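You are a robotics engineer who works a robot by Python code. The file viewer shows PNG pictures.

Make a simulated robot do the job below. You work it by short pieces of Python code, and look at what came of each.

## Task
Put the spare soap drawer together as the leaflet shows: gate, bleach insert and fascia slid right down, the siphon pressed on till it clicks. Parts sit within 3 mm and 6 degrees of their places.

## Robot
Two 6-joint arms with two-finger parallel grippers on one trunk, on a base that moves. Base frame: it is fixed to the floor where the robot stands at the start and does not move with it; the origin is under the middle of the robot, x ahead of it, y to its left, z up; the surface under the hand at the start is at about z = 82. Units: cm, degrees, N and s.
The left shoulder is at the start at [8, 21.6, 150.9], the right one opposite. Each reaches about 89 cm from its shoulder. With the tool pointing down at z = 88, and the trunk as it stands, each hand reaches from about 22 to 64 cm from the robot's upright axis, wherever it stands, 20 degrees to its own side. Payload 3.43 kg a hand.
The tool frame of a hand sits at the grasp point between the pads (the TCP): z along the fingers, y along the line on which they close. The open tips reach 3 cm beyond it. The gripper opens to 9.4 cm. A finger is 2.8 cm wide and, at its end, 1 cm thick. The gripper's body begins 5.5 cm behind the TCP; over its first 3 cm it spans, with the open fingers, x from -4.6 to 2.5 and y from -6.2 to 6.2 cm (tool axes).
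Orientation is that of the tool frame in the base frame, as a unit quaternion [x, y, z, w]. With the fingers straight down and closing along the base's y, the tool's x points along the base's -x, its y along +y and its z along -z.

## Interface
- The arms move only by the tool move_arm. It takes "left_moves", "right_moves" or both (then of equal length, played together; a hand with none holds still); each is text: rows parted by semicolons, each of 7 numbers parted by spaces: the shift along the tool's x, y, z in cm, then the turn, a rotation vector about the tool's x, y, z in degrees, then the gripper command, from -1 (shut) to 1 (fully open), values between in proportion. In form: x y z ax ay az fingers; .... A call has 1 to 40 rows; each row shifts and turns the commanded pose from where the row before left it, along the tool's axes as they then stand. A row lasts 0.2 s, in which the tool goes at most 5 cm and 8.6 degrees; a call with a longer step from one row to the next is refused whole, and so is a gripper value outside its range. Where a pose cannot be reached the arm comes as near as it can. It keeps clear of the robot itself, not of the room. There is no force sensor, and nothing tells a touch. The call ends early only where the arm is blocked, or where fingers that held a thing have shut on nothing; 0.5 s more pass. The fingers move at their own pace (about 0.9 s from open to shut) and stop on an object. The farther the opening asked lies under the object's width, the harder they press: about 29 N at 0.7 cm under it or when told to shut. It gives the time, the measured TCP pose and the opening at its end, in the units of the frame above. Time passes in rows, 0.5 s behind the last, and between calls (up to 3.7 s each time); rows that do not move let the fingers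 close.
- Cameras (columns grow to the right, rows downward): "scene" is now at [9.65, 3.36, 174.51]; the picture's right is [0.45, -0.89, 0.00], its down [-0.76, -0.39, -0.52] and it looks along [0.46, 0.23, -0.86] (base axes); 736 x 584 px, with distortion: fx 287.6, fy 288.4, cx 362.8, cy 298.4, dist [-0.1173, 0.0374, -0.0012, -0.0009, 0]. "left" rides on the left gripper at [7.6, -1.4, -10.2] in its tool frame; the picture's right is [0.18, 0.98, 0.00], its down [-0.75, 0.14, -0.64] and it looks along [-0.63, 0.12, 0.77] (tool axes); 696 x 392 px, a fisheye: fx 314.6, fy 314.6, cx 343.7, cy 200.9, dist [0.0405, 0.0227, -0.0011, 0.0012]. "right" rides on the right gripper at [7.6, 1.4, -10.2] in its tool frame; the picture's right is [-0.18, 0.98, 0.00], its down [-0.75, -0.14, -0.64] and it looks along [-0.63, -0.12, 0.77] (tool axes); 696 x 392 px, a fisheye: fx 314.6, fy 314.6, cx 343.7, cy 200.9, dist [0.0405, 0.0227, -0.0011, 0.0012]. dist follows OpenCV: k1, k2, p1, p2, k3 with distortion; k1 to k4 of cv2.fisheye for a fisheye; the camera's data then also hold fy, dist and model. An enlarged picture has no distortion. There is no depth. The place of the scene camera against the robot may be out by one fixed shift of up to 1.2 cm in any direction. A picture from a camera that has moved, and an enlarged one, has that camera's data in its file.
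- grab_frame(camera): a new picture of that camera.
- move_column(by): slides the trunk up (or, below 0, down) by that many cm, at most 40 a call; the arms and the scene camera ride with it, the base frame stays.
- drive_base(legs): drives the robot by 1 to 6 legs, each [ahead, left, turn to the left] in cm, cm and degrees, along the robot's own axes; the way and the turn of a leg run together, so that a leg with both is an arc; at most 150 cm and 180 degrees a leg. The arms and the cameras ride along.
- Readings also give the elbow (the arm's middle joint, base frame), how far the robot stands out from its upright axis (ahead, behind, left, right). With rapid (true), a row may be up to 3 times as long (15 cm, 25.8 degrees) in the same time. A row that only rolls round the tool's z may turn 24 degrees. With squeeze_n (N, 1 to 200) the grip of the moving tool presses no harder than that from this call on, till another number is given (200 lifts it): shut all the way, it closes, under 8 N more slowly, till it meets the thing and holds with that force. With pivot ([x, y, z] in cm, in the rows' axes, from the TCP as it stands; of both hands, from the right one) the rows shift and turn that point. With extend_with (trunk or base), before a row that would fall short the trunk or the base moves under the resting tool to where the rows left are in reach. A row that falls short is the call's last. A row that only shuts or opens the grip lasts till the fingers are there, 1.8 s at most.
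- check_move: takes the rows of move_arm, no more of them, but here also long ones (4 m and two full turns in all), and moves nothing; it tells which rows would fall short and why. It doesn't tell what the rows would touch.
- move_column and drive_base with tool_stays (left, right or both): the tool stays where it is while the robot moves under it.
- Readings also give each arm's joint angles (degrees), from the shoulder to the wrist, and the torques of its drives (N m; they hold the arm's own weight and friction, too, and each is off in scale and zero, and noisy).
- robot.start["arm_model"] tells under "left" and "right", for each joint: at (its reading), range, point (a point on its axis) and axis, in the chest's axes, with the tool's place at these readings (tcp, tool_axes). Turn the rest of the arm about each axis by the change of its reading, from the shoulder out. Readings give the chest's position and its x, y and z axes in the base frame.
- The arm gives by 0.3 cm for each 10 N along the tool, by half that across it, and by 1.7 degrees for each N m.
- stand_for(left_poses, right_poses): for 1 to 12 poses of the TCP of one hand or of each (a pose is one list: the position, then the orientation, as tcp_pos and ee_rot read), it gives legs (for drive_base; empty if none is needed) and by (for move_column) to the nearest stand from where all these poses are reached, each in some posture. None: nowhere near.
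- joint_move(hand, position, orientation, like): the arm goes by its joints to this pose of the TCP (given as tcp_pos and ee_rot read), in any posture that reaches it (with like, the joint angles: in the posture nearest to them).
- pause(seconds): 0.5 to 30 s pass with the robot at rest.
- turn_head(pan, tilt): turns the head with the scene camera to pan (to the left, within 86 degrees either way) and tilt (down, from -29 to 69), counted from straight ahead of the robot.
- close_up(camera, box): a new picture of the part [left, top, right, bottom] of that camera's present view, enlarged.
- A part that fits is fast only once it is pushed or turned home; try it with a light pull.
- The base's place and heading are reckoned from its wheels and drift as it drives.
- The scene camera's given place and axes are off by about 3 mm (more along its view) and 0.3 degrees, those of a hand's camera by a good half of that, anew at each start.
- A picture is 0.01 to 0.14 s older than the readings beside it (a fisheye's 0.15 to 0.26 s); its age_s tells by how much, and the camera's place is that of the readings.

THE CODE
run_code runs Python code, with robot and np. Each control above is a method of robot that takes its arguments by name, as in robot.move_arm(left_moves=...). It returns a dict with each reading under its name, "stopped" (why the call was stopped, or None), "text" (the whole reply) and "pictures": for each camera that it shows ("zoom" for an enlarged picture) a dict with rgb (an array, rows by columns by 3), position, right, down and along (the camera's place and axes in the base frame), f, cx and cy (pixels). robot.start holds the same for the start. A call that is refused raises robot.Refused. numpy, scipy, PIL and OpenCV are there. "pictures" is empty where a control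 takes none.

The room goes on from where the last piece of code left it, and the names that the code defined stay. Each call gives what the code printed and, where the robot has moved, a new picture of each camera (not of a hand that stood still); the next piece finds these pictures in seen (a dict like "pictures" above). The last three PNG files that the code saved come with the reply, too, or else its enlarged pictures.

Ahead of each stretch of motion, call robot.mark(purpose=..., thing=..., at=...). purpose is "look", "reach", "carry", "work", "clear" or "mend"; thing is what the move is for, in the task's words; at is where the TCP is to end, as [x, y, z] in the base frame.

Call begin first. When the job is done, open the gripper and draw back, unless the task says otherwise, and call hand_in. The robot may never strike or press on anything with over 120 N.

Request:
begin()

```text
The code runs in /workdir/runs/start0.
time: 0.0
left_tcp_pos: [43.89, 42.86, 104.98]
left_ee_rot: [0.0, 1.0, -0.001, 0.0]
left_grip_width: 9.39
left_joint angles: [30.8, 12.1, 0.0, 101.7, 0.0, -113.7, -30.7]
left_joint torques: [-0.25, 13.08, 0.11, 7.14, -0.09, -0.02, 0.09]
left_elbow: [17.7, 27.16, 116.23]
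right_tcp_pos: [53.12, -3.13, 108.62]
right_ee_rot: [0.0, 1.0, 0.0, 0.0]
right_grip_width: 9.38
right_joint angles: [-22.2, 24.2, 0.0, 90.3, 0.0, -114.5, 22.2]
right_joint torques: [-0.51, 17.72, -0.85, 6.31, 0.07, 0.03, -0.13]
right_elbow: [24.91, -14.73, 119.41]
trunk travel left (down, up): [-84.0, 0.0]
robot x, y, heading: [0.01, -0.29, 0.2]
stands out: [58.2, 33.2, 49.1, 30.7]
chest position: [0.08, 0.09, 150.78]
chest axes: [[1.0, 0.0, -0.0002], [0.0, 1.0, -0.0001], [0.0002, 0.0001, 1.0]]
head pan, tilt: [26.8, 58.9]
at 0 s; pictures: scene, right, left
```

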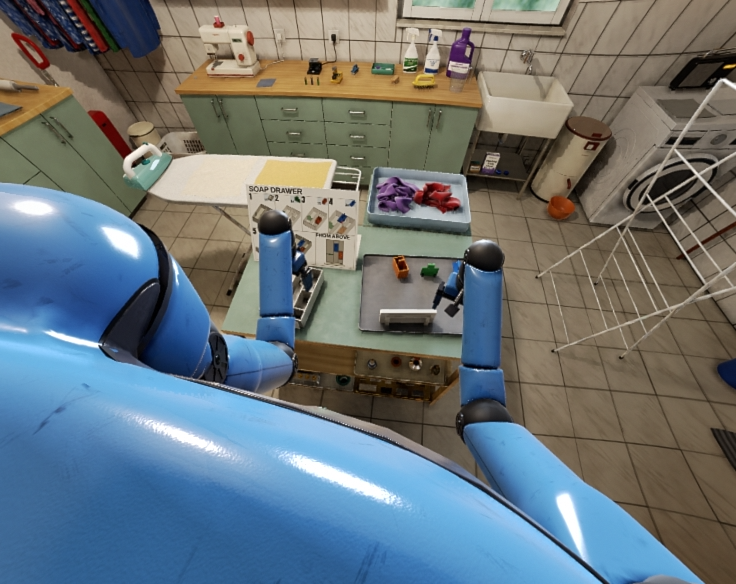

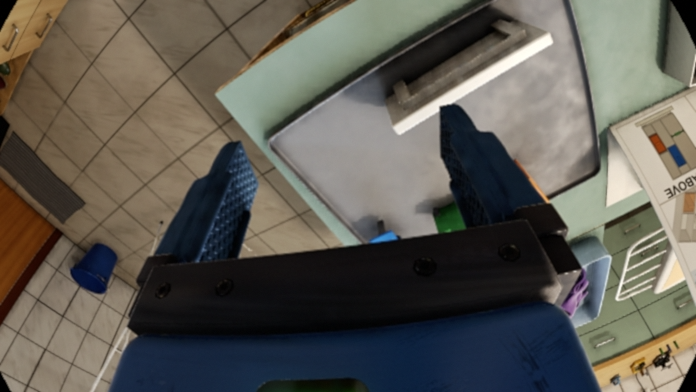

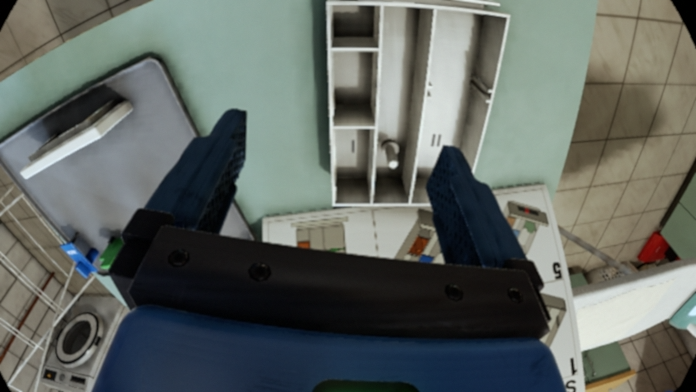

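```python
from PIL import Image
import cv2
print(robot.start.keys())
for k,v in robot.start['pictures'].items():
    print(k,{a:b for a,b in v.items() if a!='rgb'})
r=robot.close_up(camera='scene',box=[240,175,370,278])
print(r['text'])
print({a:b for a,b in r['pictures']['zoom'].items() if a!='rgb'}, r['pictures']['zoom']['rgb'].shape)
r=robot.close_up(camera='scene',box=[350,240,480,343])
r=robot.close_up(camera='left',box=[300,0,540,220])
```

```text
dict_keys(['stopped', 'text', 'time', 'left_tcp_pos', 'left_ee_rot', 'left_grip_width', 'left_joint angles', 'left_joint torques', 'left_elbow', 'right_tcp_pos', 'right_ee_rot', 'right_grip_width', 'right_joint angles', 'right_joint torques', 'right_elbow', 'trunk travel left (down, up)', 'robot x, y, heading', 'stands out', 'chest position', 'chest axes', 'head pan, tilt', 'pictures', 'arm_model'])
scene {'position': array([  9.65,   3.36, 174.51]), 'right': array([ 0.4511, -0.8925,  0.    ]), 'down': array([-0.7644, -0.3864, -0.5162]), 'along': array([ 0.4607,  0.2329, -0.8565]), 'f': 287.6, 'cx': 362.8, 'cy': 298.4, 'fy': 288.4, 'dist': array([-0.1173,  0.0374, -0.0012, -0.0009,  0.    ]), 'model': 'radial', 'age_s': 0.035}
right {'position': array([ 45.49,  -1.83, 118.94]), 'right': array([ 1.829e-01,  9.831e-01, -3.000e-04]), 'down': array([ 0.7536, -0.1401,  0.6422]), 'along': array([ 0.6313, -0.1177, -0.7665]), 'f': 314.6, 'cx': 343.7, 'cy': 200.9, 'fy': 314.6, 'dist': array([ 0.0405,  0.0227, -0.0011,  0.0012]), 'model': 'fisheye', 'age_s': 0.205}
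left {'position': array([ 36.23,  41.66, 115.38]), 'right': array([-0.1856,  0.9826, -0.0012]), 'down': array([0.752 , 0.1428, 0.6435]), 'along': array([ 0.6326,  0.1185, -0.7655]), 'f': 314.6, 'cx': 343.7, 'cy': 200.9, 'fy': 314.6, 'dist': array([ 0.0405,  0.0227, -0.0011,  0.0012]), 'model': 'fisheye', 'age_s': 0.191}
5.41 times; it has an f, cx and cy of its own
{'position': array([  9.65,   3.36, 174.51]), 'right': array([ 0.4511, -0.8925,  0.    ]), 'down': array([-0.7644, -0.3864, -0.5162]), 'along': array([ 0.4607,  0.2329, -0.8565]), 'f': 1557.3, 'cx': 693.3, 'cy': 692.3, 'age_s': 0.035} (582, 736, 3)
at 0 s; pictures: 002_zoom.png, 003_zoom.png, 004_zoom.png
```

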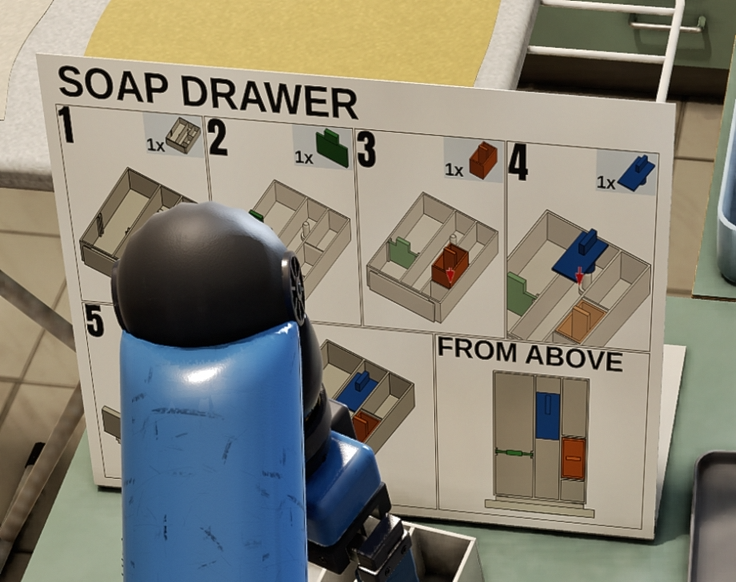

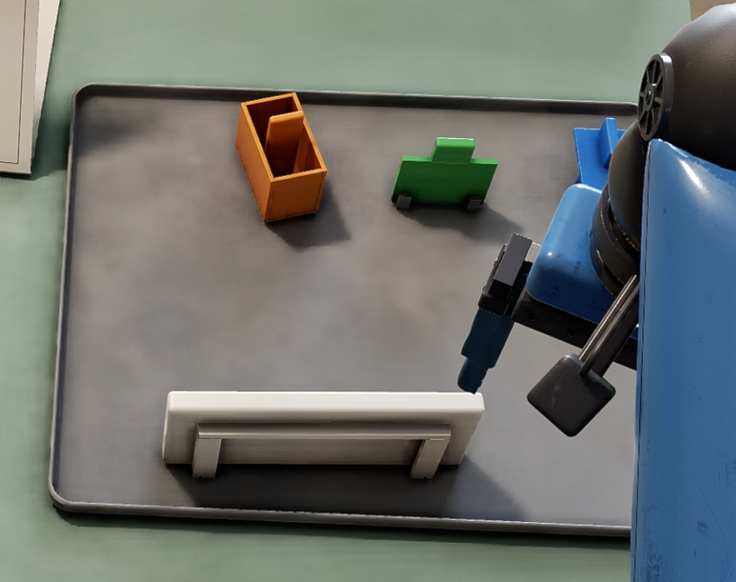

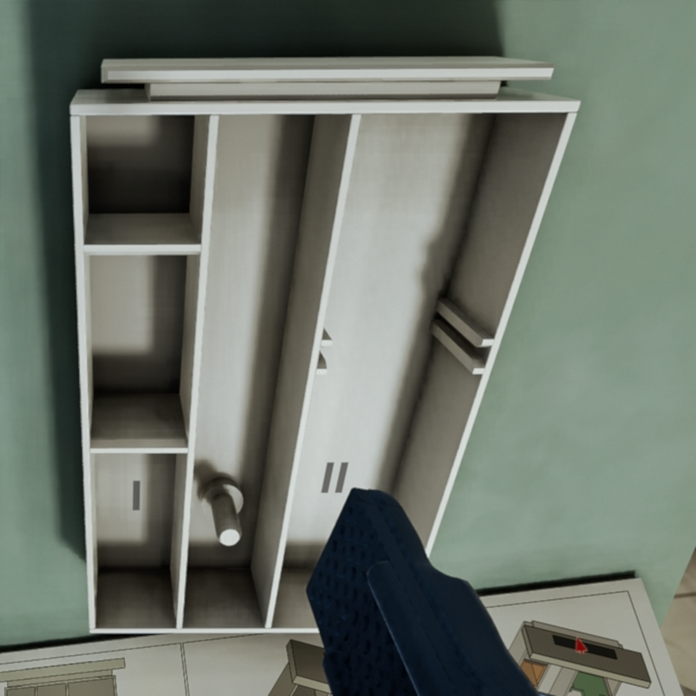

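```python
Z={}
def cu(name,cam,box):
    r=robot.close_up(camera=cam,box=box); Z[name]=r['pictures']['zoom']; return Z[name]
cu('l1','scene',[300,190,362,240])
cu('l2','scene',[300,225,362,275])
cu('l3','left',[380,180,560,300])
```

```text
at 0 s; pictures: 005_zoom.png, 006_zoom.png, 007_zoom.png
```

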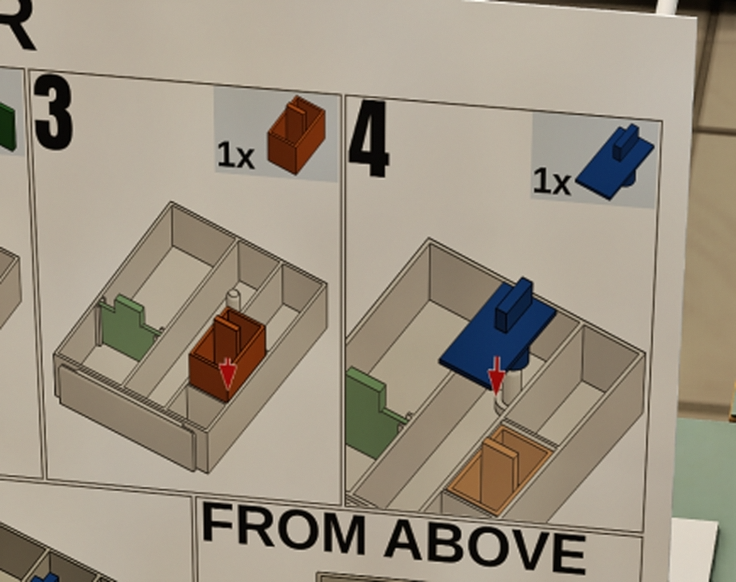

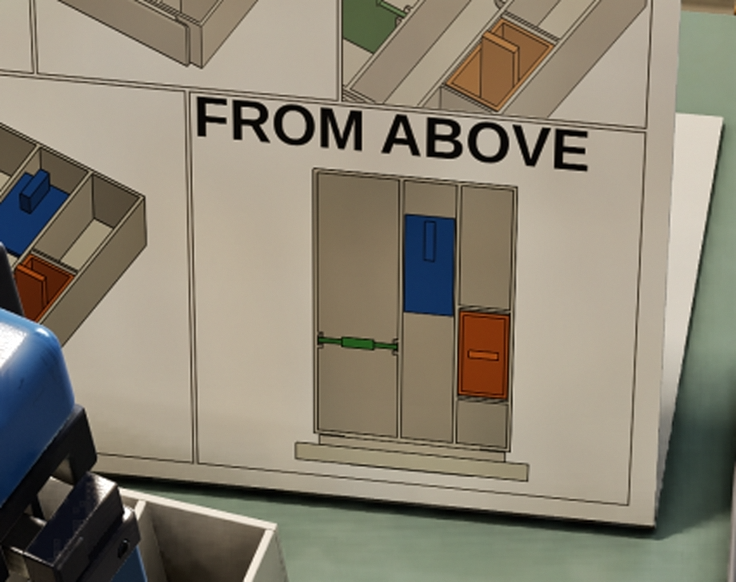

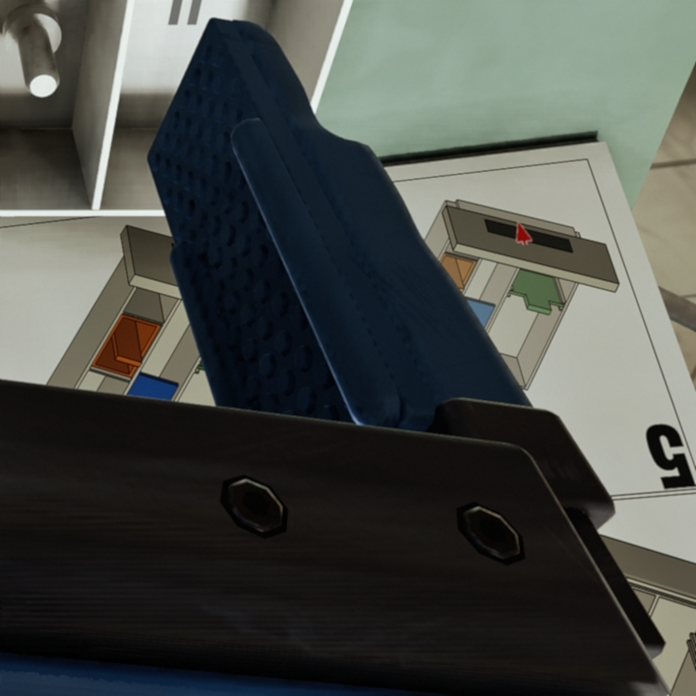

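```python
cu('s_parts','scene',[385,248,445,290])
cu('s_fascia','scene',[372,295,444,335])
cu('r_fascia','right',[370,0,570,150])
```

```text
at 0 s; pictures: 008_zoom.png, 009_zoom.png, 010_zoom.png
```

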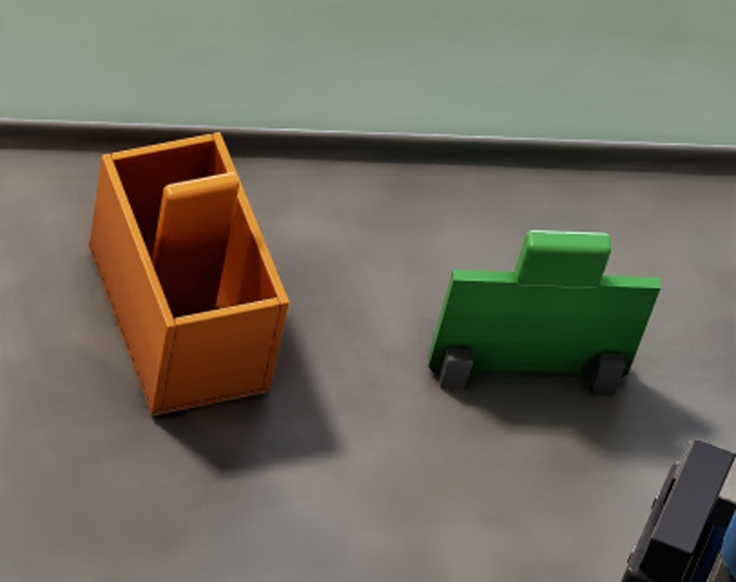

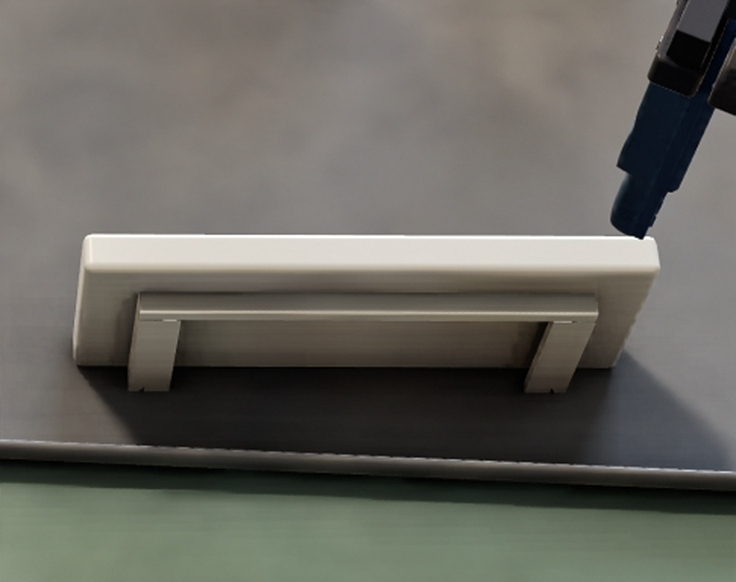

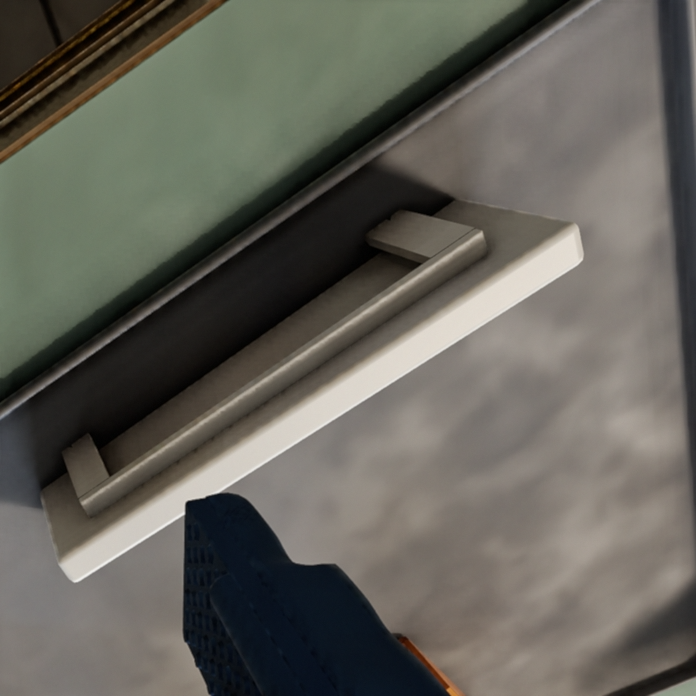

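```python
cu('l_parts','left',[30,210,150,300])
cu('s_drawer','scene',[275,255,345,335])
cu('r_parts','right',[340,150,560,260])
```

```text
at 0 s; pictures: 011_zoom.png, 012_zoom.png, 013_zoom.png
```

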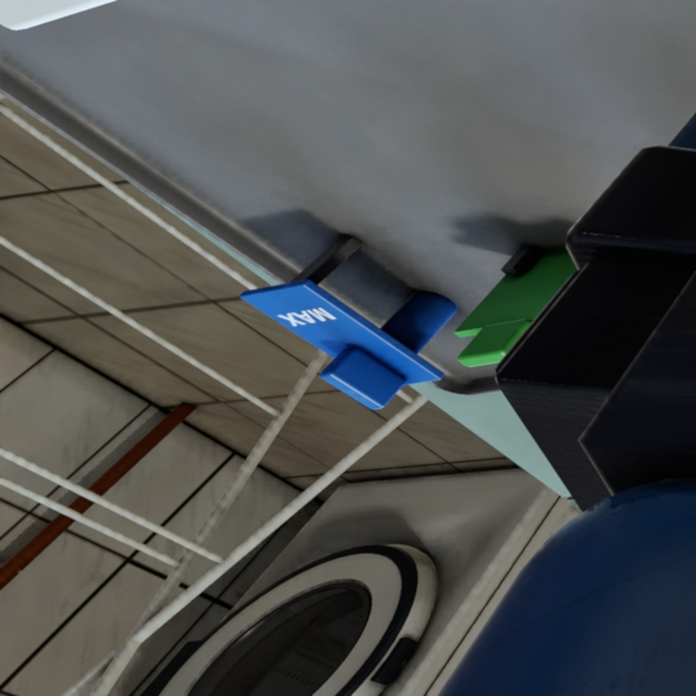

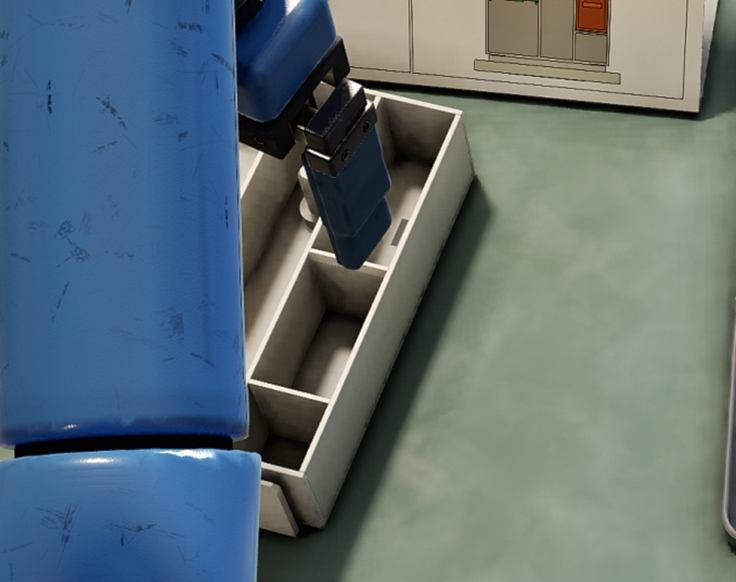

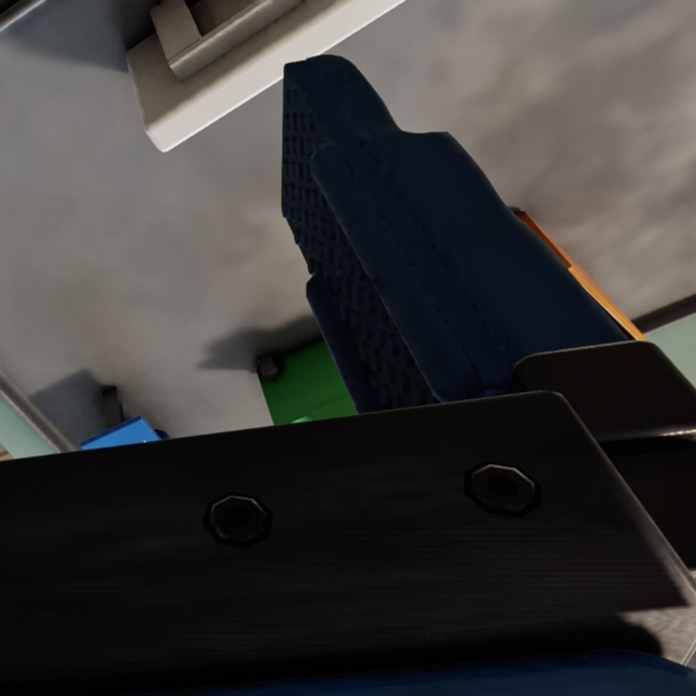

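```python
from scipy.spatial.transform import Rotation as Rot
from scipy.optimize import least_squares
np.set_printoptions(precision=2,suppress=True,linewidth=150)
def Rcam(p):
    M=np.array([p['right'],p['down'],p['along']],float).T
    U,S,Vt=np.linalg.svd(M); return U@Vt
def ray(p,u,v):
    fx=p['f'];fy=p.get('fy',fx)
    m=p.get('model')
    K=np.array([[fx,0,p['cx']],[0,fy,p['cy']],[0,0,1]],float)
    pt=np.array([[[u,v]]],float)
    if m=='fisheye': x,y=cv2.fisheye.undistortPoints(pt,K,np.array(p['dist'],float))[0,0]
    elif m=='radial': x,y=cv2.undistortPoints(pt,K,np.array(p['dist'],float))[0,0]
    else: x,y=(u-p['cx'])/fx,(v-p['cy'])/fy
    d=Rcam(p)@np.array([x,y,1.]); return np.array(p['position'],float),d/np.linalg.norm(d)
def proj(p,P):
    P=np.atleast_2d(np.array(P,float)); Q=(P-np.array(p['position']))@Rcam(p)
    fx=p['f'];fy=p.get('fy',fx); m=p.get('model')
    K=np.array([[fx,0,p['cx']],[0,fy,p['cy']],[0,0,1]],float)
    if m=='fisheye': return cv2.fisheye.projectPoints(Q[None],np.zeros(3),np.zeros(3),K,np.array(p['dist'],float))[0][0]
    if m=='radial': return cv2.projectPoints(Q,np.zeros(3),np.zeros(3),K,np.array(p['dist'],float))[0][:,0]
    return np.c_[Q[:,0]/Q[:,2]*fx+p['cx'],Q[:,1]/Q[:,2]*fy+p['cy']]
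def onz(p,u,v,z):
    o,d=ray(p,u,v); return o+d*(z-o[2])/d[2]
def tri(*obs):
    A=np.zeros((3,3));b=np.zeros(3);rs=[]
    for p,u,v in obs:
        o,d=ray(p,u,v); M=np.eye(3)-np.outer(d,d);A+=M;b+=M@o;rs.append((o,M))
    X=np.linalg.solve(A,b); return X,[round(float(np.linalg.norm(M@(X-o))),2) for o,M in rs]
cu('l_drawer','left',[300,0,540,220])
cu('l_fascia','left',[0,80,150,190])
for k in Z: print(k,{a:b for a,b in Z[k].items() if a!='rgb'})
print('drawer front right top',tri((Z['l_drawer'],70,106),(Z['s_drawer'],304,476)))
print('drawer back right top',tri((Z['l_drawer'],90,632),(Z['s_drawer'],461,111)))
print('div1 right',tri((Z['l_drawer'],85,250),(Z['s_drawer'],328,402)))
print('div2 right',tri((Z['l_drawer'],91,451),(Z['s_drawer'],386,268)))
print('fascia',tri((Z['r_fascia'],583,259),(Z['s_fascia'],85,234)))
print('fascia',tri((Z['r_fascia'],75,584),(Z['s_fascia'],657,238)))
print('fascia bottom',tri((Z['r_fascia'],455,200),(Z['s_fascia'],75,366)))
print('fascia bottom',tri((Z['r_fascia'],41,489),(Z['s_fascia'],615,368)))
print('gate top right',tri((Z['l_parts'],455,334),(Z['s_parts'],660,289)))
```

```text
l1 {'position': array([  9.65,   3.36, 174.51]), 'right': array([ 0.45, -0.89,  0.  ]), 'down': array([-0.76, -0.39, -0.52]), 'along': array([ 0.46,  0.23, -0.86]), 'f': 3237.0, 'cx': 732.8, 'cy': 1240.9, 'age_s': 0.035}
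l2 {'position': array([  9.65,   3.36, 174.51]), 'right': array([ 0.45, -0.89,  0.  ]), 'down': array([-0.76, -0.39, -0.52]), 'along': array([ 0.46,  0.23, -0.86]), 'f': 3306.2, 'cx': 738.0, 'cy': 851.2, 'age_s': 0.035}
l3 {'position': array([ 36.23,  41.66, 115.38]), 'right': array([-0.19,  0.98, -0.  ]), 'down': array([0.75, 0.14, 0.64]), 'along': array([ 0.63,  0.12, -0.77]), 'f': 986.0, 'cx': -114.7, 'cy': 200.1, 'age_s': 0.191}
s_parts {'position': array([  9.65,   3.36, 174.51]), 'right': array([ 0.45, -0.89,  0.  ]), 'down': array([-0.76, -0.39, -0.52]), 'along': array([ 0.46,  0.23, -0.86]), 'f': 3462.2, 'cx': -267.5, 'cy': 648.2, 'age_s': 0.035}
s_fascia {'position': array([  9.65,   3.36, 174.51]), 'right': array([ 0.45, -0.89,  0.  ]), 'down': array([-0.76, -0.39, -0.52]), 'along': array([ 0.46,  0.23, -0.86]), 'f': 2900.9, 'cx': -93.0, 'cy': 122.1, 'age_s': 0.035}
r_fascia {'position': array([ 45.49,  -1.83, 118.94]), 'right': array([ 0.18,  0.98, -0.  ]), 'down': array([ 0.75, -0.14,  0.64]), 'along': array([ 0.63, -0.12, -0.77]), 'f': 782.4, 'cx': -66.2, 'cy': 750.2, 'age_s': 0.205}
l_parts {'position': array([ 36.23,  41.66, 115.38]), 'right': array([-0.19,  0.98, -0.  ]), 'down': array([0.75, 0.14, 0.64]), 'along': array([ 0.63,  0.12, -0.77]), 'f': 930.6, 'cx': 1339.4, 'cy': 121.1, 'age_s': 0.191}
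s_drawer {'position': array([  9.65,   3.36, 174.51]), 'right': array([ 0.45, -0.89,  0.  ]), 'down': array([-0.76, -0.39, -0.52]), 'along': array([ 0.46,  0.23, -0.86]), 'f': 2072.4, 'cx': 752.1, 'cy': 315.5, 'age_s': 0.035}
r_parts {'position': array([ 45.49,  -1.83, 118.94]), 'right': array([ 0.18,  0.98, -0.  ]), 'down': array([ 0.75, -0.14,  0.64]), 'along': array([ 0.63, -0.12, -0.77]), 'f': 851.7, 'cx': 10.2, 'cy': 334.7, 'age_s': 0.205}
l_drawer {'position': array([ 36.23,  41.66, 115.38]), 'right': array([-0.19,  0.98, -0.  ]), 'down': array([0.75, 0.14, 0.64]), 'along': array([ 0.63,  0.12, -0.77]), 'f': 721.2, 'cx': 114.3, 'cy': 621.0, 'age_s': 0.191}
l_fascia {'position': array([ 36.23,  41.66, 115.38]), 'right': array([-0.19,  0.98, -0.  ]), 'down': array([0.75, 0.14, 0.64]), 'along': array([ 0.63,  0.12, -0.77]), 'f': 661.8, 'cx': 1153.6, 'cy': 563.5, 'age_s': 0.191}
drawer front right top (array([38.42, 40.77, 89.77]), [0.05, 0.05])
drawer back right top (array([59.19, 44.93, 89.32]), [0.46, 0.46])
div1 right (array([42.06, 41.79, 90.01]), [0.03, 0.03])
div2 right (array([49.14, 43.14, 90.24]), [0.24, 0.24])
fascia (array([54.1 , 19.09, 88.45]), [0.59, 0.59])
fascia (array([65.06,  1.79, 84.79]), [0.49, 0.49])
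fascia bottom (array([52.91, 18.38, 81.16]), [0.63, 0.63])
fascia bottom (array([60.65,  1.04, 83.08]), [0.63, 0.63])
gate top right (array([80.36,  6.84, 88.03]), [0.4, 0.4])
at 0 s; pictures: 014_zoom.png, 015_zoom.png
```

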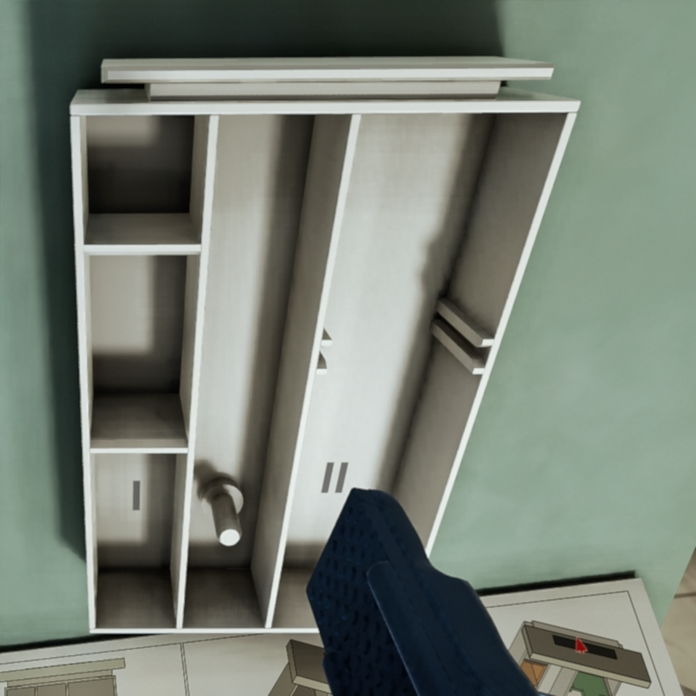

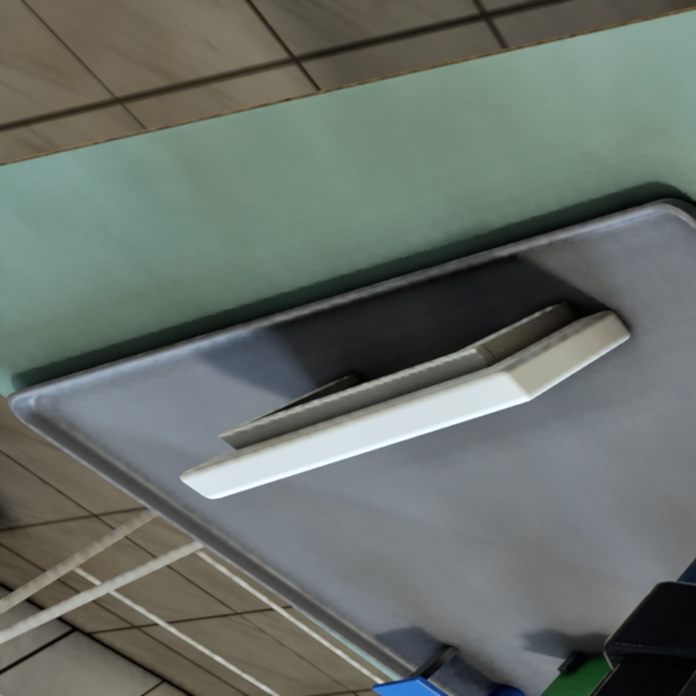

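```python
import json
print(json.dumps(robot.start['arm_model'],default=lambda a:np.array(a).tolist()))
S0=robot.start['pictures']['scene']
for n,(u,v) in dict(tfl=(222,332),tfr=(462,358),tbr=(470,237),leafL=(252,263),leafR=(356,270)).items(): print(n,onz(S0,u,v,82))
print([m for m in dir(robot) if not m.startswith('_')])
```

```text
{"left": {"at": [30.76, 12.05, 0.0, 101.71, 0.04, -113.73, -30.68], "range": [[-107.0, 107.0], [-66.0, 124.0], [0.0, 0.0], [2.0, 147.0], [-164.0, 164.0], [-115.0, 115.0], [-172.0, 172.0]], "point": [[7.96, 21.55, 10.21], [7.97, 21.55, 0.02], [9.92, 22.71, -10.61], [17.59, 27.27, -34.65], [26.86, 32.79, -33.93], [43.84, 42.9, -25.23], [43.85, 42.9, -32.23]], "axis": [[-0.0002, -0.0001, 1.0], [0.5114, -0.8593, 0.0], [0.0, 0.0, 0.0], [0.5114, -0.8593, 0.0], [-0.7864, -0.468, -0.4032], [0.5112, -0.8595, 0.0006], [-0.001, 0.0001, 1.0]], "slides": [false, false, false, false, false, false, false], "tcp": [43.86, 42.9, -45.73], "tool_axes": [[-1.0, -0.001, -0.001], [-0.001, 1.0, -0.0001], [0.001, -0.0001, -1.0]]}, "right": {"at": [-22.18, 24.21, 0.0, 90.32, 0.0, -114.53, 22.18], "range": [[-107.0, 107.0], [-66.0, 124.0], [0.0, 0.0], [2.0, 147.0], [-164.0, 164.0], [-115.0, 115.0], [-172.0, 172.0]], "point": [[7.96, -21.58, 10.21], [7.97, -21.58, 0.02], [12.1, -19.89, -9.89], [24.86, -14.69, -31.51], [34.85, -10.62, -30.66], [53.03, -3.2, -21.68], [53.04, -3.2, -28.68]], "axis": [[0.0002, 0.0001, -1.0], [0.3776, -0.926, 0.0], [0.0, 0.0, 0.0], [0.3776, -0.926, 0.0], [0.8423, 0.3434, 0.4155], [0.3775, -0.926, 0.0001], [0.0003, 0.0, -1.0]], "slides": [false, false, false, false, false, false, false], "tcp": [53.04, -3.2, -42.18], "tool_axes": [[-1.0, 0.0, -0.0003], [0.0, 1.0, 0.0], [0.0003, 0.0, -1.0]]}}
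tfl [23.92 67.39 82.  ]
tfr [ 53.55 -12.25  82.  ]
tbr [108.92   0.47  82.  ]
leafL [53.94 77.06 82.  ]
leafR [69.98 36.9  82.  ]
['Refused', 'start']
at 0 s; pictures: none, as the robot has not moved
```

```python
cu('d_a','left',[318,0,438,90])
cu('d_b','left',[410,0,530,120])
cu('d_c','left',[322,100,442,220])
```

```text
at 0 s; pictures: 016_zoom.png, 017_zoom.png, 018_zoom.png
```

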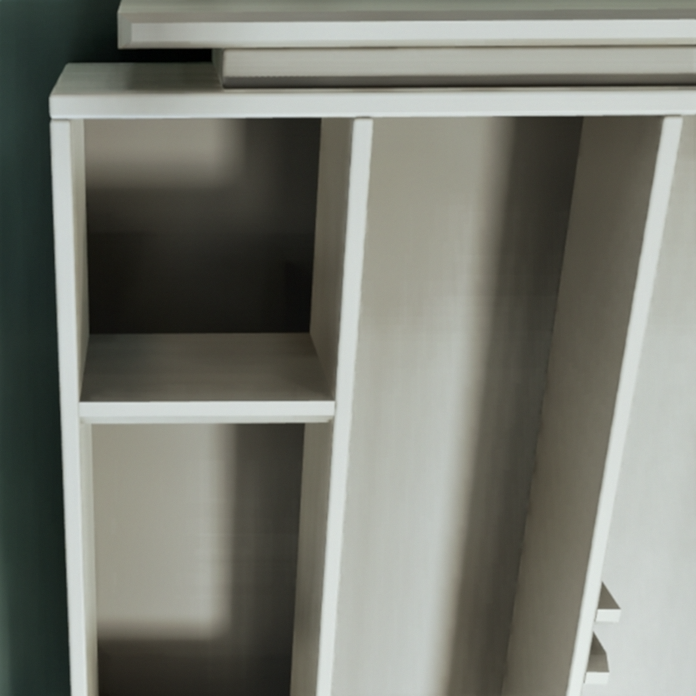

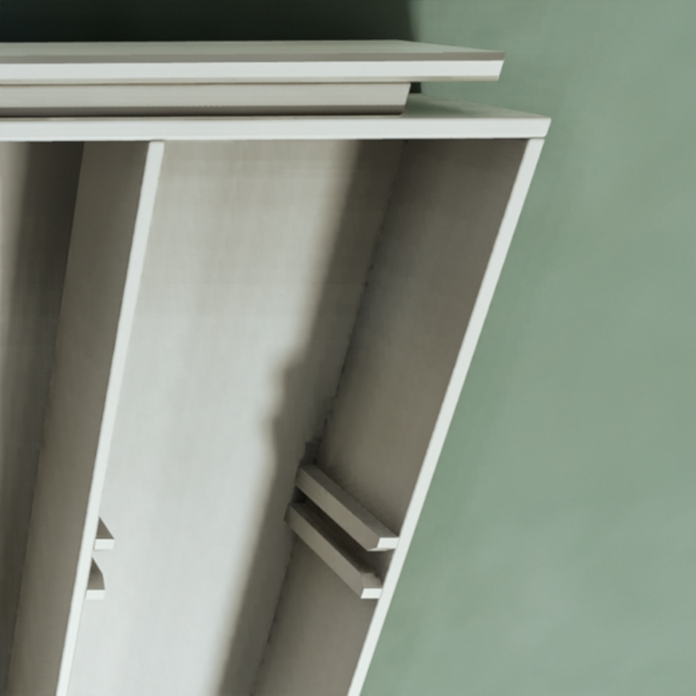

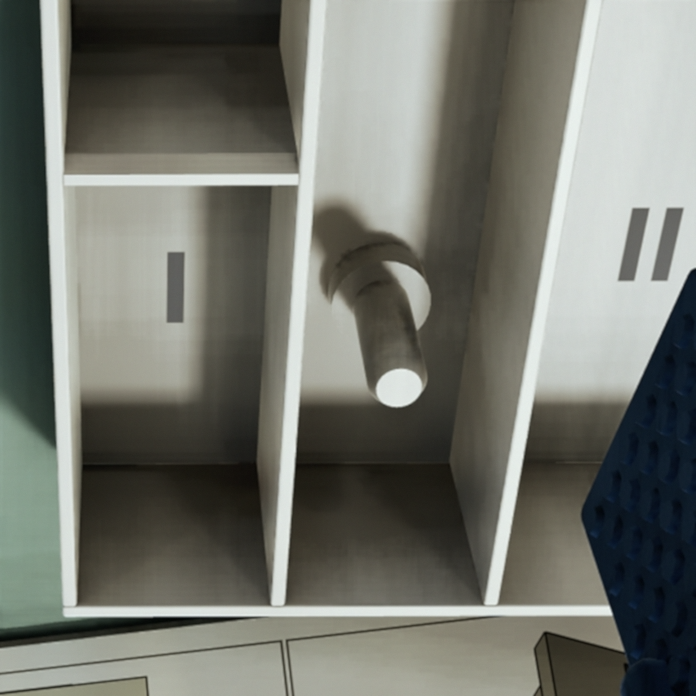

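```python
print('fascia top L far',tri((Z['r_fascia'],583,259),(Z['l_fascia'],527,401)))
print('fascia top R far',tri((Z['r_fascia'],75,584),(Z['l_fascia'],213,500)))
print('fascia top L near',tri((Z['r_fascia'],577,224),(Z['l_fascia'],507,371)))
print('fascia top R near',tri((Z['r_fascia'],59,562),(Z['l_fascia'],179,478)))
print('fascia bot L near',tri((Z['r_fascia'],455,200),(Z['l_fascia'],611,310)))
def height(p,top,bot,zb):
    B=onz(p,*bot,zb);o,d=ray(p,*top);t=((B-o)[:2]@d[:2])/(d[:2]@d[:2]);return B,o+t*d
print(height(Z['d_b'],(551,119),(418,94),82))
print(height(Z['s_drawer'],(461,111),(476,174),82))
print(height(Z['s_drawer'],(304,476),(324,529),82))
for zt in (88,88.5,89):
    A=onz(Z['d_a'],50,97,zt);B=onz(Z['d_b'],551,119,zt);C=onz(Z['d_c'],63,616,zt)
    print(zt,A,B,C,np.linalg.norm(B-A),np.linalg.norm(C-A),np.degrees(np.arctan2(*(C-A)[[1,0]])),np.degrees(np.arctan2(*(B-A)[[1,0]])))
```

```text
fascia top L far (array([53.46, 17.99, 89.58]), [0.19, 0.19])
fascia top R far (array([62.03,  1.11, 89.45]), [0.07, 0.07])
fascia top L near (array([52.37, 17.56, 89.4 ]), [0.1, 0.1])
fascia top R near (array([60.87,  0.53, 89.5 ]), [0.05, 0.05])
fascia bot L near (array([52.35, 17.36, 82.27]), [0.14, 0.14])
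(array([35.57, 56.3 , 82.  ]), array([35.57, 56.3 , 87.71]))
(array([60.65, 45.96, 82.  ]), array([60.57, 46.05, 87.74]))
(array([39.02, 41.74, 82.  ]), array([39.08, 41.69, 87.71]))
88 [38.59 40.69 88.  ] [35.58 56.15 88.  ] [59.85 44.82 88.  ] 15.752692223392113 21.651475884781462 10.994247383707563 101.04130216275217
88.5 [38.55 40.7  88.5 ] [35.59 55.88 88.5 ] [59.42 44.76 88.5 ] 15.465024359561001 21.256087355110502 10.994247383707554 101.04130216275216
89 [38.51 40.72 89.  ] [35.6  55.62 89.  ] [58.99 44.7  89.  ] 15.177356495729875 20.860698825439552 10.994247383707538 101.04130216275216
at 0 s; pictures: none, as the robot has not moved
```

```python
zt=87.7
A=onz(Z['d_a'],50,97,zt);B=onz(Z['d_b'],551,119,zt)
def Rz(a): return Rot.from_euler('z',a,degrees=True).as_matrix()
D0=(A+B)/2; D0[2]=82; RD=Rz(11.02)
print(D0)
def dl(k,u,v,z=zt): return (onz(Z[k],u,v,z)-D0)@RD
for n,a in dict(FRo=('d_a',50,97),FRi=('d_a',70,119),w1a=('d_a',354,118),w1b=('d_a',373,118),w2a=('d_a',664,116),w2b=('d_a',683,116),FLi=('d_b',528,139),FLo=('d_b',551,119),
 c1a=('d_a',80,402),c1b=('d_a',335,415),c2a=('d_c',64,175),c2b=('d_c',298,185),BRo=('d_c',63,616),BRi=('d_c',76,606),
 rL1a=('d_b',380,538),rL1b=('d_b',378,548),rL2a=('d_b',364,589),rL2b=('d_b',361,598),rR1a=('d_b',114,539),rR1b=('d_b',113,549),rR2a=('d_b',105,590),rR2b=('d_b',104,599)).items(): print(n,dl(*a))
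print('floor',dl('d_c',450,463,82.3),dl('d_c',82,465,82.3))
for z in (86.8,87.2,87.7):
    print(z,'T',dl('d_a',118,13,z),dl('d_a',118,48,z),dl('d_b',505,53,z),dl('d_b',499,81,z),'neck',dl('d_a',222,86,z),dl('d_b',403,114,z),'post',dl('d_c',398,388,z))
print('T bottom',dl('d_b',398,40,82))
# scene offset
P=[D0+RD@np.array(q) for q in ([0,-7.96,5.7],[21.9,-7.96,5.7])]+[np.array([53.46,17.99,89.5]),np.array([62.03,1.11,89.5])]
ob=[('s_drawer',304,476),('s_drawer',461,111),('s_fascia',85,234),('s_fascia',657,238)]
for p,(k,u,v) in zip(P,ob): print(p,onz(Z[k],u,v,p[2])-p)
sp=Z['s_parts']
print('insert',height(sp,(168,321),(153,415),82.3),height(sp,(289,302),(270,393),82.3))
print('gate',height(sp,(452,283),(429,368),82.3))
```

```text
[37.1  48.49 82.  ]
FRo [ 0.   -7.96  5.7 ]
FRi [ 0.26 -7.68  5.7 ]
w1a [ 0.28 -3.58  5.7 ]
w1b [ 0.28 -3.3   5.7 ]
w2a [0.28 0.9  5.7 ]
w2b [0.28 1.18 5.7 ]
FLi [0.29 7.67 5.7 ]
FLo [-0.    7.96  5.7 ]
c1a [ 3.98 -7.66  5.7 ]
c1b [ 4.2  -3.57  5.7 ]
c2a [11.71 -7.67  5.7 ]
c2b [11.92 -3.58  5.7 ]
BRo [21.89 -7.97  5.7 ]
BRi [21.61 -7.69  5.7 ]
rL1a [7.31 7.3  5.7 ]
rL1b [7.52 7.32 5.7 ]
rL2a [8.41 7.3  5.7 ]
rL2b [8.61 7.3  5.7 ]
rR1a [7.3 1.6 5.7]
rR1b [7.51 1.61 5.7 ]
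rR2a [8.4  1.61 5.7 ]
rR2b [8.6  1.62 5.7 ]
floor [21.85  1.01  0.3 ] [21.86 -7.67  0.3 ]
86.8 T [-0.91 -6.98  4.8 ] [-0.5  -6.99  4.8 ] [-0.9   7.22  4.8 ] [-0.5   7.27  4.8 ] neck [-0.05 -5.46  4.8 ] [-0.02  5.7   4.8 ] post [16.76 -1.25  4.8 ]
87.2 T [-0.93 -6.98  5.2 ] [-0.53 -6.98  5.2 ] [-0.91  7.03  5.2 ] [-0.52  7.08  5.2 ] neck [-0.07 -5.48  5.2 ] [-0.05  5.53  5.2 ] post [16.49 -1.33  5.2 ]
87.7 T [-0.95 -6.97  5.7 ] [-0.56 -6.98  5.7 ] [-0.94  6.79  5.7 ] [-0.55  6.83  5.7 ] neck [-0.11 -5.5   5.7 ] [-0.09  5.31  5.7 ] post [16.16 -1.42  5.7 ]
T bottom [-0.91  7.23  0.  ]
[38.62 40.68 87.7 ] [0.47 1.02 0.  ]
[60.11 44.86 87.7 ] [0.48 1.21 0.  ]
[53.46 17.99 89.5 ] [0.7 1.2 0. ]
[62.03  1.11 89.5 ] [0.61 0.96 0.  ]
insert (array([73.27, 20.25, 82.3 ]), array([73.26, 20.31, 87.38])) (array([75.79, 17.19, 82.3 ]), array([75.78, 17.25, 87.2 ]))
gate (array([79.06, 12.93, 82.3 ]), array([79.06, 12.99, 86.86]))
at 0 s; pictures: none, as the robot has not moved
```

```python
SOFF=np.array([-0.55,-1.1,0])
def sc(p):
    q=dict(p);q['position']=np.array(p['position'])+SOFF;return q
sp=sc(Z['s_parts'])
ins=[onz(sp,*uv,87.3) for uv in ((103,155),(220,132),(289,302),(168,324))]
print('insert',np.array(ins),np.mean(ins,0),[np.linalg.norm(ins[i]-ins[i-1]).round(2) for i in range(4)],np.degrees(np.arctan2(*(ins[1]-ins[2])[[1,0]])))
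for z in (88.5,89,89.5,90): print(z,onz(sp,201,184,z))
g=[onz(sp,*uv,86.85) for uv in ((453,270),(660,277),(659,290),(452,283))]
print('gate',np.array(g),np.mean(g,0),[np.linalg.norm(g[i]-g[i-1]).round(2) for i in range(4)],np.degrees(np.arctan2(*(g[0]-g[1])[[1,0]])))
for z in (88,88.5,89,89.5): print(z,onz(sp,569,241,z))
lp=Z['l_parts']
print('siphon',height(lp,(420,352),(458,310),82.3))
for z in (87,87.5,88): print(z,np.array([onz(lp,*uv,z) for uv in ((240,296),(305,284),(440,378))]))
AM=robot.start['arm_model']
def fk(hand,q):
    m=AM[hand];R=np.eye(3);t=np.zeros(3);pts=[]
    for i in range(7):
        ax=np.array(m['axis'][i]);pt=np.array(m['point'][i]);pts.append(R@pt+t)
        if not ax.any(): continue
        Ri=Rot.from_rotvec(ax/np.linalg.norm(ax)*np.radians(q[i]-m['at'][i])).as_matrix()
        t=R@(pt-Ri@pt)+t;R=R@Ri
    return R@np.array(m['tcp'])+t,R@np.array(m['tool_axes']).T,np.array(pts)
RDOWN=np.diag([-1.,1,-1])
def Rtool(psi): return Rz(psi)@RDOWN
def ik(hand,p,R,q0=None):
    m=AM[hand];idx=[0,1,3,4,5,6];q0=np.array(m['at'] if q0 is None else q0,float)
    def f(x):
        q=np.zeros(7);q[idx]=x;P,Q,_=fk(hand,q);return np.r_[P-p,Rot.from_matrix(Q@R.T).as_rotvec()*30]
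    s=least_squares(f,q0[idx]);q=np.zeros(7);q[idx]=s.x;return q,np.linalg.norm(s.fun)
for d in (35,40,45,50,55,58,60,62,64):
    ok=[]
    for dz in np.arange(-70,-20,1.):
        q,e=ik('right',np.array([7.96+d,-21.58,dz]),RDOWN)
        if e<0.05 and q[5]>-114.5 and q[3]>10: ok.append(dz)
    print(d,min(ok),max(ok))
```

```text
insert [[77.92 23.69 87.3 ]
 [80.5  20.7  87.3 ]
 [75.16 16.13 87.3 ]
 [72.66 19.18 87.3 ]] [76.56 19.93 87.3 ] [np.float64(6.93), np.float64(3.95), np.float64(7.03), np.float64(3.94)] 40.511546173856885
88.5 [77.3  20.17 88.5 ]
89 [76.9  20.06 89.  ]
89.5 [76.5  19.96 89.5 ]
90 [76.11 19.85 90.  ]
gate [[79.01 12.05 86.85]
 [81.7   6.11 86.85]
 [81.2   5.97 86.85]
 [78.51 11.89 86.85]] [80.1   9.01 86.85] [np.float64(0.52), np.float64(6.52), np.float64(0.52), np.float64(6.5)] 114.38365244472818
88 [80.8   9.07 88.  ]
88.5 [80.39  9.03 88.5 ]
89 [79.98  9.   89.  ]
89.5 [79.56  8.96 89.5 ]
siphon (array([86.39,  0.77, 82.3 ]), array([86.4 ,  0.78, 85.12]))
87 [[80.06 -3.16 87.  ]
 [78.51  0.33 87.  ]
 [85.55  3.36 87.  ]]
87.5 [[79.29 -2.37 87.5 ]
 [77.76  1.06 87.5 ]
 [84.68  4.03 87.5 ]]
88 [[78.51 -1.58 88.  ]
 [77.02  1.79 88.  ]
 [83.81  4.71 88.  ]]
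35 -70.0 -47.0
40 -70.0 -46.0
45 -70.0 -45.0
50 -67.0 -42.0
55 -61.0 -38.0
58 -56.0 -35.0
60 -53.0 -32.0
62 -49.0 -29.0
64 -44.0 -25.0
at 0 s; pictures: none, as the robot has not moved
```

```python
cu('tbl','scene',[270,320,480,440])
cu('tblr','right',[150,0,420,160])
def pose(p,psi): return list(map(float,p))+list(map(float,Rot.from_matrix(Rtool(psi)).as_quat()))
poses=[pose([80.1,9,90],114),pose([76.5,20,90],130),pose([85,0.5,90],22),pose([57.2,9.3,90],-63),
 pose([44.1,54.4,98],101),pose([44.1,54.4,90],101),pose([46,44.5,98],101),pose([53.9,50.5,89],11),pose([35.6,48.2,97],101)]
print(robot.stand_for(right_poses=poses))
print(robot.stand_for(left_poses=poses))
print(robot.stand_for(right_poses=[pose([100,20,90],20)]))
print(robot.stand_for(right_poses=[pose([115,25,90],20)]))
```

```text
{'stopped': None, 'text': 'legs: [[7.5, -7.5, 0.0], [0.0, 0.0, 90.0]]\nby: -10.0', 'legs': [[7.5, -7.5, 0.0], [0.0, 0.0, 90.0]], 'by': -10.0, 'pictures': {}}
{'stopped': None, 'text': 'legs: [[22.5, -22.5, 0.0]]\nby: -10.0', 'legs': [[22.5, -22.5, 0.0]], 'by': -10.0, 'pictures': {}}
{'stopped': None, 'text': 'legs: None\nby: None', 'legs': None, 'by': None, 'pictures': {}}
{'stopped': None, 'text': 'legs: None\nby: None', 'legs': None, 'by': None, 'pictures': {}}
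at 0 s; pictures: scene, 019_zoom.png, 020_zoom.png
```

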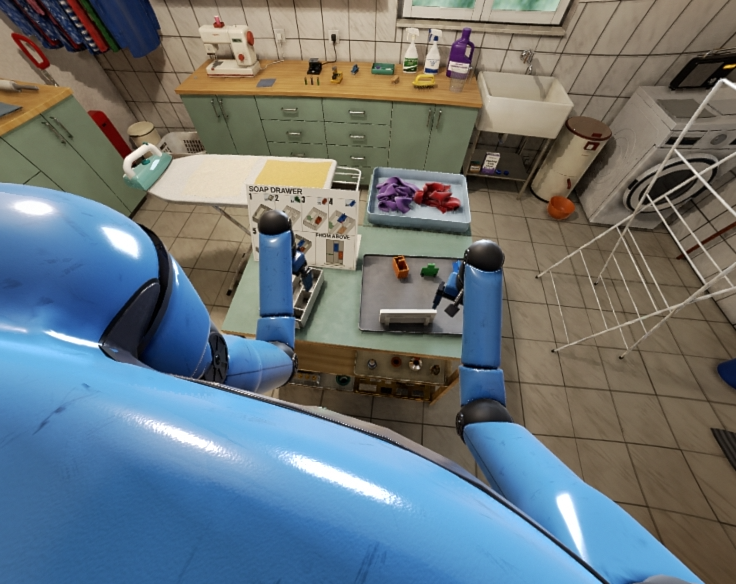

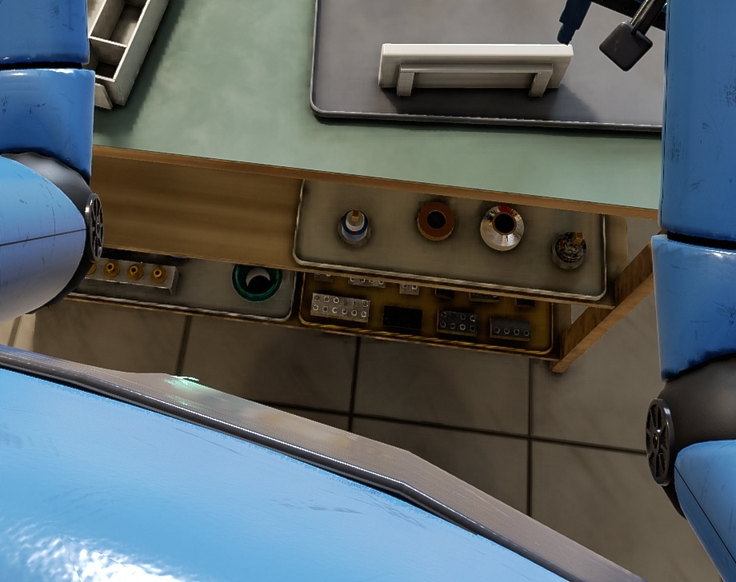

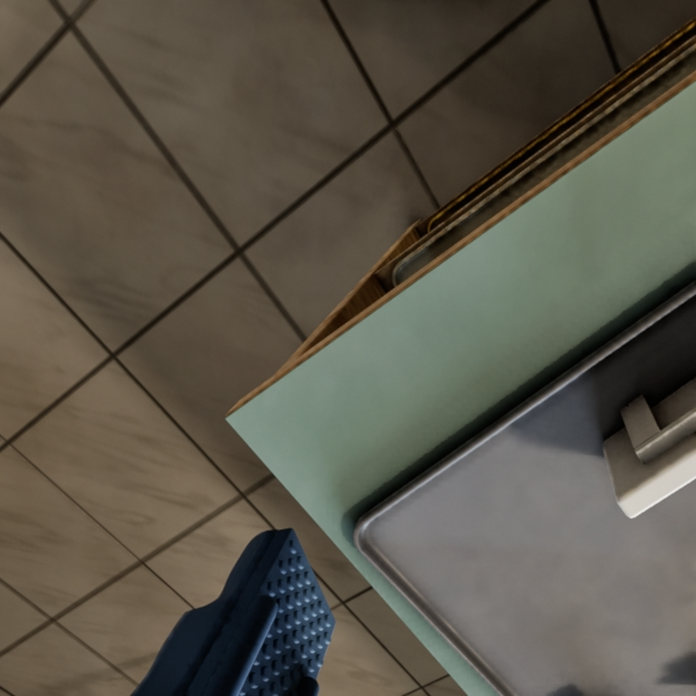

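```python
t=Z['tblr']
c=onz(t,227,417,82);e=onz(t,690,84,82);print(c,e)
t=Z['l_fascia'];print(onz(t,0,165,82),onz(t,690,15,82))
L0=robot.start['pictures']['left']
S0c=sc(S0)
print([onz(S0c,u,v,82) for u,v in ((222,331),(298,340),(460,357))])
print('leg foot',onz(sc(Z['tbl']),556,372,0),onz(Z['tblr'],416,221,0))
print('rack feet',[onz(S0c,u,v,0) for u,v in ((535,277),(553,351),(620,357))])
n=np.array([np.cos(np.radians(20.4)),np.sin(np.radians(20.4))]);m=np.array([-n[1],n[0]])
res=set()
for a in (80,84,88,92,96):
    for b in (-10,0,10,20,30,40):
        p=a*n+b*m
        r=robot.stand_for(left_poses=[pose([p[0],p[1],90],20)])
        if r['legs']:
            l=r['legs'];res.add((round(float(np.array(l[0][:2])@n),1),str(l)))
for x in sorted(res): print(x)
```

```text
[ 55.46 -20.26  82.  ] [45.9   5.72 82.  ]
[50.83 -7.08 82.  ] [39.81 23.96 82.  ]
[array([23.68, 66.56, 82.  ]), array([33.63, 39.93, 82.  ]), array([ 53.04, -12.61,  82.  ])]
leg foot [ 55.48 -19.18   0.  ] [ 55.09 -18.93   0.  ]
rack feet [array([180.34, -60.83,   0.  ]), array([123.75, -82.7 ,   0.  ]), array([ 140.32, -127.75,    0.  ])]
(11.4, '[[15.0, -7.5, 0.0], [0.0, 0.0, -30.0]]')
(12.3, '[[7.5, 15.0, 0.0], [0.0, 0.0, -15.0]]')
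(12.3, '[[7.5, 15.0, 0.0], [0.0, 0.0, -30.0]]')
(14.1, '[[15.0, 0.0, 0.0], [0.0, 0.0, -15.0]]')
(14.1, '[[15.0, 0.0, 0.0]]')
(14.9, '[[7.5, 22.5, 0.0]]')
(71.3, '[[90.0, -37.5, 0.0]]')
at 0 s; pictures: scene
```

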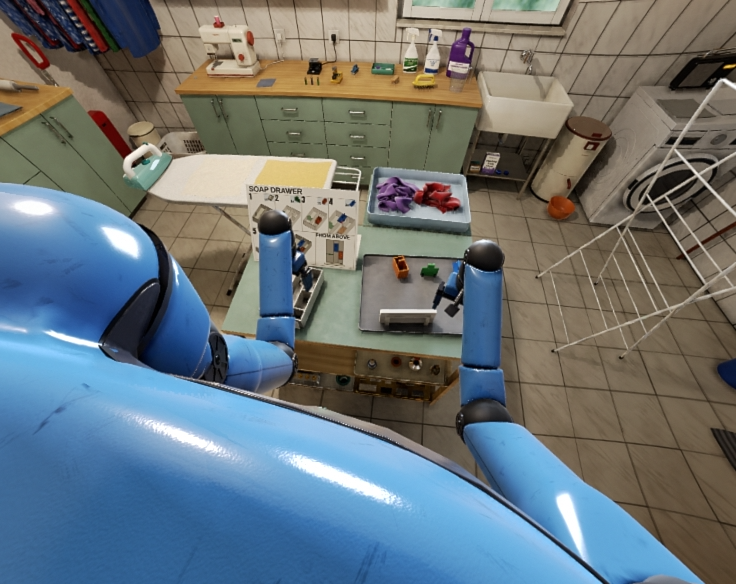

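```python
th=np.radians(32.8);des=np.array([8.3,14.3])
V=np.array([[np.sin(th),-(1-np.cos(th))],[1-np.cos(th),np.sin(th)]])/th
leg=np.linalg.solve(V,des);print(leg)
robot.mark(purpose='reach',thing='gate',at=[80.1,9.0,90.0])
r=robot.drive_base(legs=[[float(leg[0]),float(leg[1]),32.8]]);print(r['text'])
if not r['stopped']:
    r=robot.move_column(by=-7.5);print(r['text'])
ST=r
```

```text
[12.17 11.53]
time: 2.5
left_tcp_pos: [21.8, 74.33, 104.97]
left_ee_rot: [-0.283, 0.959, -0.001, 0.0]
left_grip_width: 9.39
left_joint angles: [30.7, 12.1, 0.0, 101.6, 0.0, -113.7, -30.7]
left_joint torques: [-0.31, 13.44, -0.13, 7.02, -0.02, -0.07, 0.06]
left_elbow: [7.91, 46.65, 116.15]
right_tcp_pos: [54.48, 40.49, 108.62]
right_ee_rot: [-0.282, 0.959, -0.001, -0.001]
right_grip_width: 9.38
right_joint angles: [-22.2, 24.2, 0.0, 90.3, 0.0, -114.5, 22.2]
right_joint torques: [-0.54, 18.77, -0.81, 6.11, -0.07, 0.0, -0.26]
right_elbow: [37.25, 15.1, 119.13]
trunk travel left (down, up): [-84.0, 0.0]
robot x, y, heading: [8.46, 14.19, 33.0]
stands out: [58.3, 40.1, 49.2, 33.0]
chest position: [8.16, 14.45, 150.84]
chest axes: [[0.8399, 0.5427, -0.0008], [-0.5427, 0.8399, -0.0012], [0.0, 0.0015, 1.0]]
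head pan, tilt: [26.8, 58.9]
time: 4.0
left_tcp_pos: [21.87, 74.21, 97.43]
left_ee_rot: [-0.283, 0.959, 0.0, 0.0]
left_grip_width: 9.39
left_joint angles: [30.7, 12.1, 0.0, 101.6, 0.0, -113.7, -30.7]
left_joint torques: [-0.27, 12.5, -0.1, 6.84, -0.04, 0.05, 0.08]
left_elbow: [8.21, 46.79, 108.61]
right_tcp_pos: [54.67, 40.37, 101.13]
right_ee_rot: [-0.282, 0.959, 0.0, 0.0]
right_grip_width: 9.38
right_joint angles: [-22.2, 24.3, 0.0, 90.3, 0.0, -114.5, 22.2]
right_joint torques: [-0.83, 17.58, -0.75, 5.68, 0.05, 0.07, -0.13]
right_elbow: [36.88, 15.54, 111.86]
trunk travel left (down, up): [-76.5, 7.5]
robot x, y, heading: [8.47, 14.17, 33.0]
stands out: [58.2, 40.1, 49.1, 33.0]
chest position: [8.3, 14.23, 143.43]
chest axes: [[0.8401, 0.5424, -0.0002], [-0.5424, 0.8401, -0.0001], [0.0001, 0.0002, 1.0]]
head pan, tilt: [26.8, 58.9]
at 4 s; pictures: scene, right, left
```

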